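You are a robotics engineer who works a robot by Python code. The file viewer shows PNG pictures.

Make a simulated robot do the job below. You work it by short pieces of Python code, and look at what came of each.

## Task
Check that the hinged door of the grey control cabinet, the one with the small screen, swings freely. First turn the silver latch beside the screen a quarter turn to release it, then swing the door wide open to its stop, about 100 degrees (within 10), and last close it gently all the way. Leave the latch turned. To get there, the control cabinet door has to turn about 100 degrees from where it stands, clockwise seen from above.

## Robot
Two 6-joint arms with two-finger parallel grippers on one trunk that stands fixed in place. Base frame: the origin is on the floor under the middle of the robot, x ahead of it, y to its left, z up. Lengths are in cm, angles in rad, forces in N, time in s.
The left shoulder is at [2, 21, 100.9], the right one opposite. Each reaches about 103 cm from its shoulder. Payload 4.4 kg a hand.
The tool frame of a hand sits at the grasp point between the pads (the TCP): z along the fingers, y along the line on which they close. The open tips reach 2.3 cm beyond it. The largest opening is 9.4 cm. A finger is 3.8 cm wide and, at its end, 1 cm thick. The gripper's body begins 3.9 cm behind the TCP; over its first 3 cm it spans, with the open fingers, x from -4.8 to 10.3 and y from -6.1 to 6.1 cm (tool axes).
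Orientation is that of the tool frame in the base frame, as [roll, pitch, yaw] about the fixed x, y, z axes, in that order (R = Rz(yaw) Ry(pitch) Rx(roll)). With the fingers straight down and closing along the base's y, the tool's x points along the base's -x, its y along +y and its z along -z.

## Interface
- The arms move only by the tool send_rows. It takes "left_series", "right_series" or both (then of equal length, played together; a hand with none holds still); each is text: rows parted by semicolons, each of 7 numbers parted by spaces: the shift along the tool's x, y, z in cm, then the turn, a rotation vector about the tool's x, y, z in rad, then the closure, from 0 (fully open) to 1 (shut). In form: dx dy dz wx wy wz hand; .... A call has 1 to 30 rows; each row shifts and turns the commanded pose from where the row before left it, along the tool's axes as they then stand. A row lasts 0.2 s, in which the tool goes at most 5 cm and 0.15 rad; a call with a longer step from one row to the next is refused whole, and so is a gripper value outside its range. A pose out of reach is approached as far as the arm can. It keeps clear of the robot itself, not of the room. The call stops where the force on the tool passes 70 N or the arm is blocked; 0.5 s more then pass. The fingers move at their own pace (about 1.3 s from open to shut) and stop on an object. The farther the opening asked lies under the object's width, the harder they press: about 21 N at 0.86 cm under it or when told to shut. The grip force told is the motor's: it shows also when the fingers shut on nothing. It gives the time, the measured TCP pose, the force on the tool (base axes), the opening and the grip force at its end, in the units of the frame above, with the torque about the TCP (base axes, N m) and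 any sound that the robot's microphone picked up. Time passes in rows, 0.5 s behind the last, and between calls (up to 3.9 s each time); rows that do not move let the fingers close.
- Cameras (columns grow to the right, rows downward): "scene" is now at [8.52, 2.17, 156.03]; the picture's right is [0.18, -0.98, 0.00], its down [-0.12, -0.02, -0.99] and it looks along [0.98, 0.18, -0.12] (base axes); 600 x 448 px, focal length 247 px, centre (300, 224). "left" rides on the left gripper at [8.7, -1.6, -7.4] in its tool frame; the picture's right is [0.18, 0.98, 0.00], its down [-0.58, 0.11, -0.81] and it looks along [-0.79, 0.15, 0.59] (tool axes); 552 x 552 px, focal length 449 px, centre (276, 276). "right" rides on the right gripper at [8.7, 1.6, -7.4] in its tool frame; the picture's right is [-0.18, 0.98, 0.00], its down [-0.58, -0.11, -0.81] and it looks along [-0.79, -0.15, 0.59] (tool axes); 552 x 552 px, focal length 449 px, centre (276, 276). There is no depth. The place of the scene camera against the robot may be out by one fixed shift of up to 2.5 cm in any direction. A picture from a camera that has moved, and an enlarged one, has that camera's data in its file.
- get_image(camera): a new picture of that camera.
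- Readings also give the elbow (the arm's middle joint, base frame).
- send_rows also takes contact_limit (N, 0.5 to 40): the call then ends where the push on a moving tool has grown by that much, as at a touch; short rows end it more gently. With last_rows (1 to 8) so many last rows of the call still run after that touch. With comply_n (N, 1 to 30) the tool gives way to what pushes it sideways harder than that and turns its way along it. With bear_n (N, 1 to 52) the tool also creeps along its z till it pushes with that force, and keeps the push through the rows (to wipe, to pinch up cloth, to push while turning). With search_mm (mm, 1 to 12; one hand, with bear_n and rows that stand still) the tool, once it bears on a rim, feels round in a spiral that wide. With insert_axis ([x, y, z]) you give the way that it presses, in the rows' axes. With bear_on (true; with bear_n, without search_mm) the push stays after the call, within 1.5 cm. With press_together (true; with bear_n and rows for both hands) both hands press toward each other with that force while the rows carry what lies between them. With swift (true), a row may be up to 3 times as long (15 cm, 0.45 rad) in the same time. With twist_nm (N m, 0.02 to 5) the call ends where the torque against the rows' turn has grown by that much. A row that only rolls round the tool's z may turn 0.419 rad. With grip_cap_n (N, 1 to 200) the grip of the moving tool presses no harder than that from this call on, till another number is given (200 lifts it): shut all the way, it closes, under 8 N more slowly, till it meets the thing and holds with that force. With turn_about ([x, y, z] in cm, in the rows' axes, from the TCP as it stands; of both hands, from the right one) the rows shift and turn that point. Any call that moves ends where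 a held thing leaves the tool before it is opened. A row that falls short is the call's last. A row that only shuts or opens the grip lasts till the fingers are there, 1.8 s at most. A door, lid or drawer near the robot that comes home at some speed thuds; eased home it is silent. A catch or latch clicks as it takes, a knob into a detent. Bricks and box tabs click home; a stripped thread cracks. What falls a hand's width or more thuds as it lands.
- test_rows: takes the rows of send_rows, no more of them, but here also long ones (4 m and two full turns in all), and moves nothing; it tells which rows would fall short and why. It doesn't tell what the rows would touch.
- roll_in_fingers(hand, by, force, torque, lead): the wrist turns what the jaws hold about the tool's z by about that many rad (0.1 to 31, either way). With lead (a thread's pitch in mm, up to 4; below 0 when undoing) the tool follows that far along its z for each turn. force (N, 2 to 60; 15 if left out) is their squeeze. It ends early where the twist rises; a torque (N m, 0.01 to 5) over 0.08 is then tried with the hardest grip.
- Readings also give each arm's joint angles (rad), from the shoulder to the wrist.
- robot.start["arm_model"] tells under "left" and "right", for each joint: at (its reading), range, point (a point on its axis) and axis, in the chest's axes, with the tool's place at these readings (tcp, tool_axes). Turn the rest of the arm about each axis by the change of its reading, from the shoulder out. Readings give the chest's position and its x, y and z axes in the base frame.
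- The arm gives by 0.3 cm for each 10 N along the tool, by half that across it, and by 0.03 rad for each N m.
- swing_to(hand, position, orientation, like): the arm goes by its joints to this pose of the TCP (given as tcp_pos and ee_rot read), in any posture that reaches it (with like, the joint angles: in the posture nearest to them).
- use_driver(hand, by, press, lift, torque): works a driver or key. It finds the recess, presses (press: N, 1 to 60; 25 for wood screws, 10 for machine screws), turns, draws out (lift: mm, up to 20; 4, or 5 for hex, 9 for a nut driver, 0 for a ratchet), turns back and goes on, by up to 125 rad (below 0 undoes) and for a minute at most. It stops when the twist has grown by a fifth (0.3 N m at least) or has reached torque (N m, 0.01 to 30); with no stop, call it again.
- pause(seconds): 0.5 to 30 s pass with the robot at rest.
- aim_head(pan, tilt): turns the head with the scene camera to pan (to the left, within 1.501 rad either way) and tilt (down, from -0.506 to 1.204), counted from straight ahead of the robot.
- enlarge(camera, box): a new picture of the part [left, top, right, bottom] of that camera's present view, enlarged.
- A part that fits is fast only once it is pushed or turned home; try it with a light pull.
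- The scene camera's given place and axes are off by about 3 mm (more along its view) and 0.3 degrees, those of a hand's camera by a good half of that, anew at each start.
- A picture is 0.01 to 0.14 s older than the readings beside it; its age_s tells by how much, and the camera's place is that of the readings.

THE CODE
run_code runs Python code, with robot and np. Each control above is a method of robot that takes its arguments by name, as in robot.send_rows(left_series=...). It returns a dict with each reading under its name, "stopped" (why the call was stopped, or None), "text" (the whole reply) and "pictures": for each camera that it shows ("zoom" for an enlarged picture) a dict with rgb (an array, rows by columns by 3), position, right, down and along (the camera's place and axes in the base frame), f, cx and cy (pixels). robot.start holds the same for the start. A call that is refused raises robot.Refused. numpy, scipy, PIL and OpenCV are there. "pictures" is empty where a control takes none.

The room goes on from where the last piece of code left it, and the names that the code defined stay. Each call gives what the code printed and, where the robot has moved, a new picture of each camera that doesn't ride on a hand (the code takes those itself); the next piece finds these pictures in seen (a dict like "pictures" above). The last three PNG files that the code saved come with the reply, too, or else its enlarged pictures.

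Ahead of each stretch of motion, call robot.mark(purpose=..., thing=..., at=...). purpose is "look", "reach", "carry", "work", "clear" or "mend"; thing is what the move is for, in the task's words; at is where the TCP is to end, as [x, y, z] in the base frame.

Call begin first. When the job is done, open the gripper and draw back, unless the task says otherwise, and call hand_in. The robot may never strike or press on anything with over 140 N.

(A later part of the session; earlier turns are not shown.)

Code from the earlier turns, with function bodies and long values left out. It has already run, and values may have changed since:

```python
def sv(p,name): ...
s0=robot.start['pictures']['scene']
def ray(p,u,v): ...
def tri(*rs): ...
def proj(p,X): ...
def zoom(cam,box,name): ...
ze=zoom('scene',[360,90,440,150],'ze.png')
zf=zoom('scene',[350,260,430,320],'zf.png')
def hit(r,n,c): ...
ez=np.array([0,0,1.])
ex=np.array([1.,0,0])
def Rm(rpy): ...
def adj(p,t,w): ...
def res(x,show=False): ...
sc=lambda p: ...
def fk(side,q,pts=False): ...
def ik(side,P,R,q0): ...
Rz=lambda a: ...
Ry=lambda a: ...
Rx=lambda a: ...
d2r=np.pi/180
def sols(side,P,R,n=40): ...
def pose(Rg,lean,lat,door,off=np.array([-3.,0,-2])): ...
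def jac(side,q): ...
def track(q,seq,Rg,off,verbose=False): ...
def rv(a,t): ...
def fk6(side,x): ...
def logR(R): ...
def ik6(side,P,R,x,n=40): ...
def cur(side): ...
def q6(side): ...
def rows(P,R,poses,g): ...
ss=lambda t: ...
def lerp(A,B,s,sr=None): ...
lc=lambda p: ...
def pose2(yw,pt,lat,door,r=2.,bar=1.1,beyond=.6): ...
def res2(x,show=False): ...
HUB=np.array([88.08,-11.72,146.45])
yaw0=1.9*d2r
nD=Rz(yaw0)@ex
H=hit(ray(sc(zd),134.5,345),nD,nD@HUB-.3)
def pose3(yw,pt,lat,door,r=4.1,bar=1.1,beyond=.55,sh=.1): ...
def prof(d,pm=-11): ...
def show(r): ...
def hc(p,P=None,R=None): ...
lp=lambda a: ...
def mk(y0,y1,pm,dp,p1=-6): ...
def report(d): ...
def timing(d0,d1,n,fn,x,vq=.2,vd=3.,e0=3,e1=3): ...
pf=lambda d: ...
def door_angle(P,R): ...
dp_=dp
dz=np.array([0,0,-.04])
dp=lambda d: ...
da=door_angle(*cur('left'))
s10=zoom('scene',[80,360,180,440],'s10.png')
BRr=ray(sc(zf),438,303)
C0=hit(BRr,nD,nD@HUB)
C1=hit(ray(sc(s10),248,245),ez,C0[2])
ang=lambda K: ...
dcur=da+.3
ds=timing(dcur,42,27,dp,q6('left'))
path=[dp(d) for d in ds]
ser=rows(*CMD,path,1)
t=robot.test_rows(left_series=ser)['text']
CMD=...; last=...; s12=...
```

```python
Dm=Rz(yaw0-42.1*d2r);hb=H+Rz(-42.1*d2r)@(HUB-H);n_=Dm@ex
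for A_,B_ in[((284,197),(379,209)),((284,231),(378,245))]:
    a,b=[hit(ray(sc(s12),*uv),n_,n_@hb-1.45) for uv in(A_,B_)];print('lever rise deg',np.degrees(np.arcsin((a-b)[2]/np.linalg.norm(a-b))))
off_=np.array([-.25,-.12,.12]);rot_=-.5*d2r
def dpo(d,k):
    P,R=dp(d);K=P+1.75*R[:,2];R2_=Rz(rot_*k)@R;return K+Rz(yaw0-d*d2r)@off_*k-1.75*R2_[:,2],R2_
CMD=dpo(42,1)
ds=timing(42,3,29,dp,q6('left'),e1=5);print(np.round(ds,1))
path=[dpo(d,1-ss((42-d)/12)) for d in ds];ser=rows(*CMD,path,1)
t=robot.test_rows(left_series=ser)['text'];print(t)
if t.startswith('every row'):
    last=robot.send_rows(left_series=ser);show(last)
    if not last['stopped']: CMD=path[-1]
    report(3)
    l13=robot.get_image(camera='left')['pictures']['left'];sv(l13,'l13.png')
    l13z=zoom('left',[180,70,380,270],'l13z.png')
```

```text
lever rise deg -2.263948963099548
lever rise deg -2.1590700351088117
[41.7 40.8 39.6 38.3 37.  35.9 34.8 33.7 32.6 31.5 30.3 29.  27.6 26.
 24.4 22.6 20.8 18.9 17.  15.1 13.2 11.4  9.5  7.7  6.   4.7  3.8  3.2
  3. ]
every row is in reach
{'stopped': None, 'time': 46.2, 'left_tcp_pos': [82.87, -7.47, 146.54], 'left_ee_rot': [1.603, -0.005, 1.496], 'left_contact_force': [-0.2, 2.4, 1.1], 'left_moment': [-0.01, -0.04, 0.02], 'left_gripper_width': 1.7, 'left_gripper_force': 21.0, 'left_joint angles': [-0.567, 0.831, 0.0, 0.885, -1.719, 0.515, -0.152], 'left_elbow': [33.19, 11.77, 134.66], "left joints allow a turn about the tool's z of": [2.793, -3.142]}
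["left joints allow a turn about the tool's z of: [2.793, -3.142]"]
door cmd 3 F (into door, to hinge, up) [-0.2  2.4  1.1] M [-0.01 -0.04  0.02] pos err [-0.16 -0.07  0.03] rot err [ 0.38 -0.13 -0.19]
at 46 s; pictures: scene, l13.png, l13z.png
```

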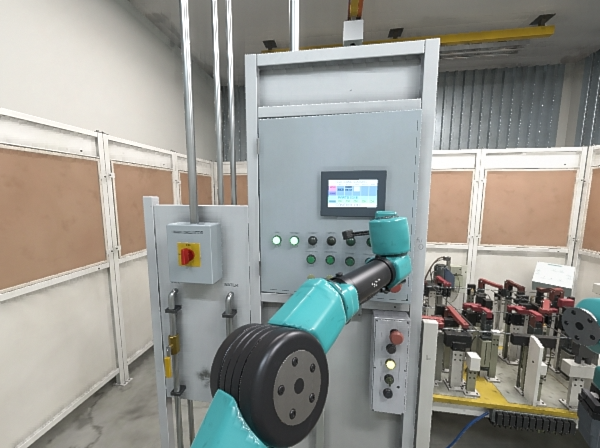

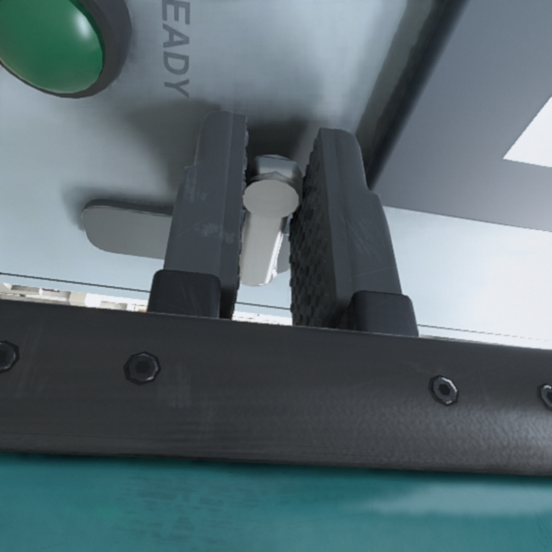

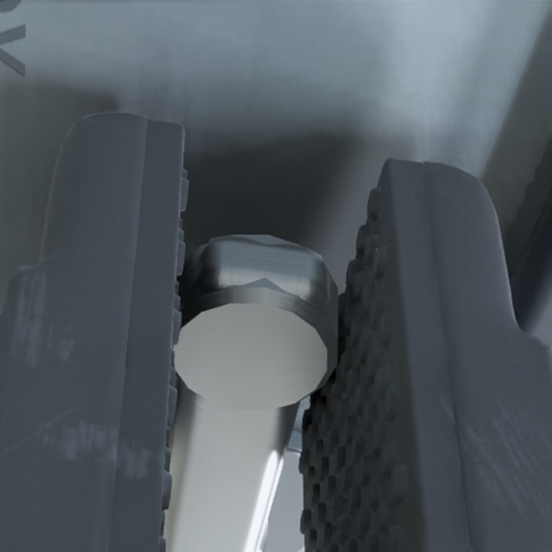

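```python
ds=[2.8,2.45,2.05,1.7,1.4,1.15,.95]+list(np.arange(.8,-.45,-.12))
dq=lambda d:pose3(*pf(max(d,0)),90,d,r=4.13)
path=[dq(d) for d in ds]
last=robot.send_rows(left_series=rows(*CMD,path,1),contact_limit=7);show(last)
da=door_angle(*cur('left'));print('door by hand',da)
CMD=dq(da) if last['stopped'] else path[-1]
report(da)
l14=robot.get_image(camera='left')['pictures']['left'];sv(l14,'l14.png')
l14z=zoom('left',[195,150,345,300],'l14z.png')
s14=zoom('scene',[360,90,440,150],'s14.png')
```

```text
{'stopped': "stopped in row 17 (left hand): the force on the tool changed by as much as was asked; the commanded pose now lies on the row's line, as far along as the tool got", 'time': 50.1, 'left_tcp_pos': [85.0, -7.81, 146.5], 'left_ee_rot': [1.572, -0.002, 1.555], 'left_contact_force': [0.5, 0.9, 0.9], 'left_moment': [-0.03, -0.18, 0.1], 'left_gripper_width': 1.69, 'left_gripper_force': 21.3, 'left_joint angles': [-0.567, 0.937, 0.0, 0.696, -1.66, 0.555, -0.243], 'left_elbow': [35.9, 9.17, 131.41], "left joints allow a turn about the tool's z of": [2.793, -3.142]}
["left joints allow a turn about the tool's z of: [2.793, -3.142]", "stopped in row 17 (left hand): the force on the tool changed by as much as was asked; the commanded pose now lies on the row's line, as far along as the tool got"]
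door by hand 0.14330875858928493
door cmd 0.14330875858928493 F (into door, to hinge, up) [0.5 0.9 0.9] M [-0.04 -0.18  0.1 ] pos err [-0.01 -0.32  0.05] rot err [ 0.12 -0.03  0.34]
at 50 s; pictures: scene, l14.png, l14z.png, s14.png
```

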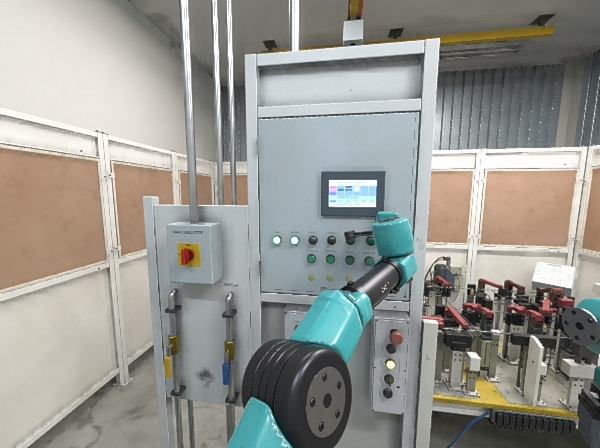

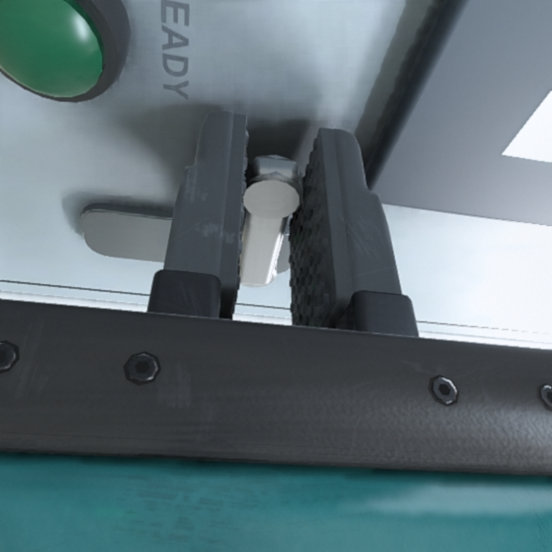

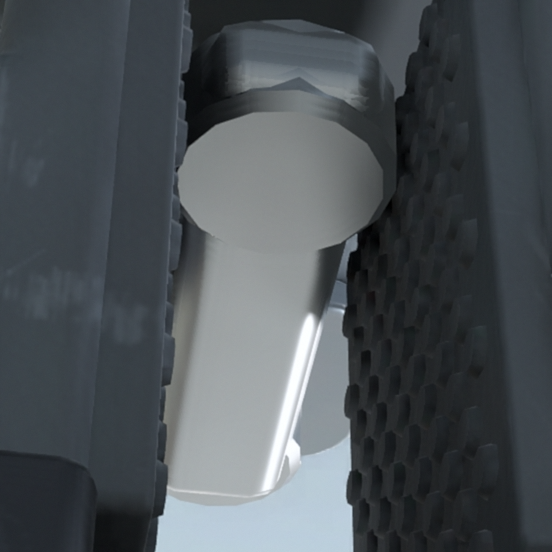

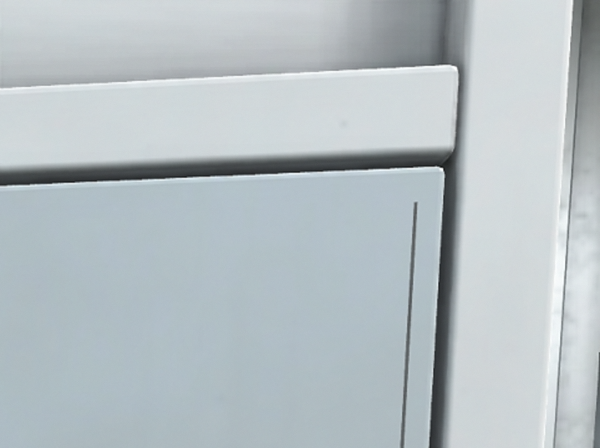

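```python
import cv2
def shift(a,b,box):
    l,t,r,bt=box;g=lambda p:cv2.GaussianBlur(cv2.cvtColor(np.asarray(p['rgb']).astype(np.uint8),cv2.COLOR_RGB2GRAY).astype(np.float32),(0,0),1.2)[t:bt,l:r]
    W=np.eye(2,3,dtype=np.float32);_,W=cv2.findTransformECC(g(a),g(b),W,cv2.MOTION_TRANSLATION);return W[:,2]
print('door mark',shift(ze,s14,(390,185,432,260)),'frame',shift(ze,s14,(400,40,480,110)))
K=hit(ray(sc(ze),416,203),nD,nD@HUB);print('px per 0.5 deg',proj(sc(ze),H+Rz(-.5*d2r)@(K-H))-proj(sc(ze),K))
c=hc(l14z);a=hit(ray(c,281,182),nD,nD@HUB-1.7);b=hit(ray(c,220,494),nD,nD@HUB-1.57)
print(a,b,'lever rise',np.degrees(np.arctan2((a-b)[2],(a-b)[1])))
s15=zoom('scene',[260,215,420,315],'s15.png')
```

```text
door mark [-0.02245956  0.06157985] frame [-0.06927538  0.05328153]
px per 0.5 deg [ 3.3403498  -3.26159698]
[ 86.24314913  -7.62287233 146.37999877] [ 86.52090915 -12.07488627 146.56902854] lever rise -2.4312831746743355
at 50 s; pictures: s15.png
```

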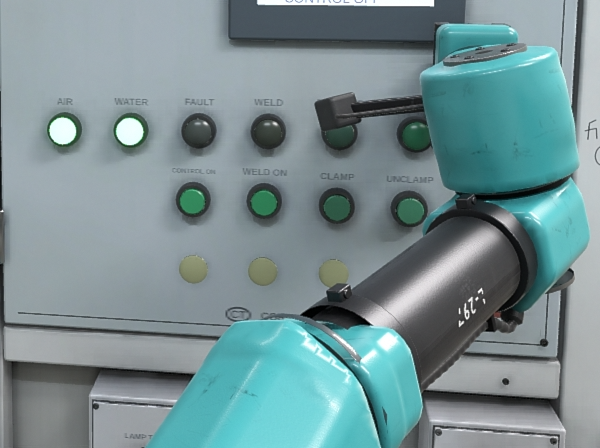

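```python
A=cur('left');goal=np.array([67,-4,138.]);N=14
path=[A];g=[.73]
for i in range(1,N+1):
    s=ss(i/N);s2=ss((i-3)/(N-3));P=A[0]+(goal-A[0])*np.array([s,s2,s2]);path.append((P,A[1]));g.append(.73*(1-np.clip((i-4)/7,0,1)))
ser=rows(*A,path,g);t=robot.test_rows(left_series=ser)['text'];print(t)
if t.startswith('every row'):
    robot.mark(purpose='clear',thing='silver latch',at=[float(v) for v in goal])
    last=robot.send_rows(left_series=ser);show(last)
    s16=zoom('scene',[366,208,416,250],'s16.png')
    s17=zoom('scene',[360,90,440,150],'s17.png')
    s18=zoom('scene',[255,160,430,310],'s18.png')
    print('door mark',shift(ze,s17,(390,185,432,260)))
```

```text
every row is in reach
{'stopped': None, 'time': 55.0, 'left_tcp_pos': [67.0, -3.99, 137.69], 'left_ee_rot': [1.57, 0.0, 1.553], 'left_contact_force': [-0.3, 0.5, -0.2], 'left_moment': [-0.01, -0.02, -0.01], 'left_gripper_width': 9.39, 'left_gripper_force': 0.0, 'left_joint angles': [-0.564, 0.442, 0.0, 1.756, -2.332, 0.803, 0.595], 'left_elbow': [22.0, 22.83, 143.35], "left joints allow a turn about the tool's z of": [3.491, -2.269]}
["left joints allow a turn about the tool's z of: [3.491, -2.269]"]
door mark [-0.08981212  0.19828716]
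at 55 s; pictures: scene, s16.png, s17.png, s18.png
```

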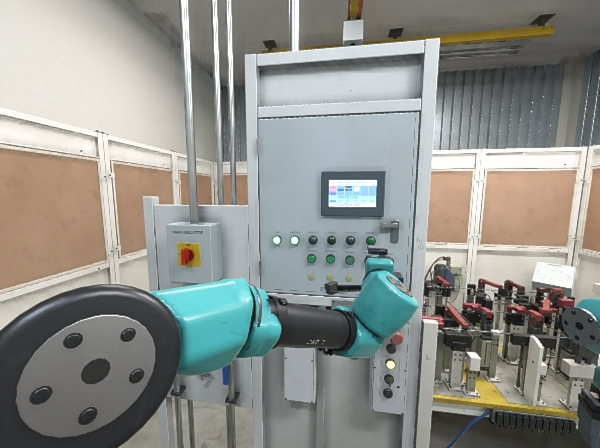

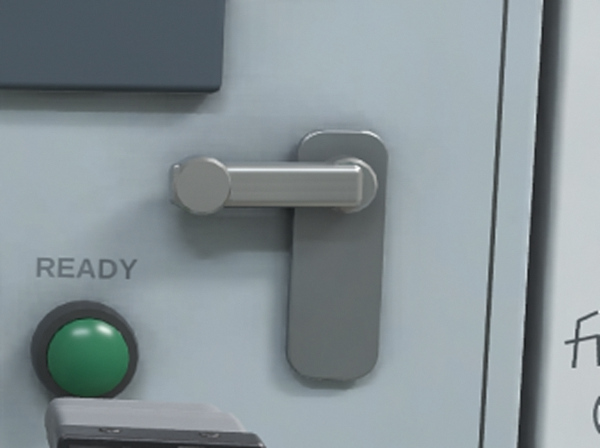

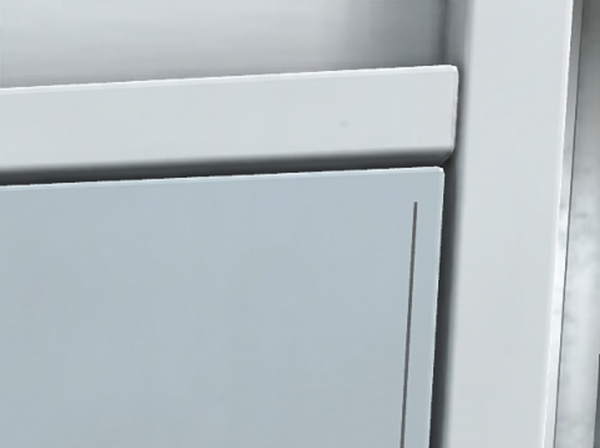

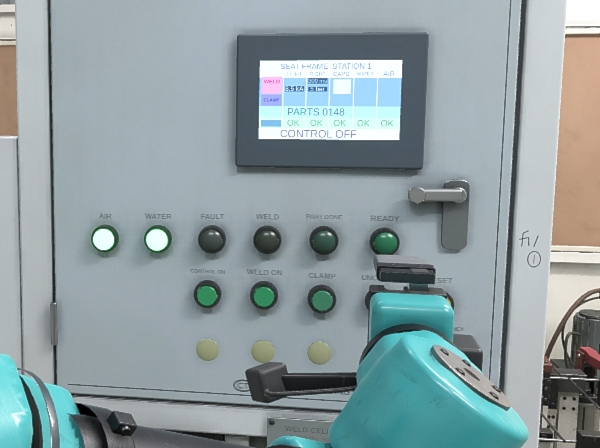

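Request:
hand_in()

```text
Handed in.
```

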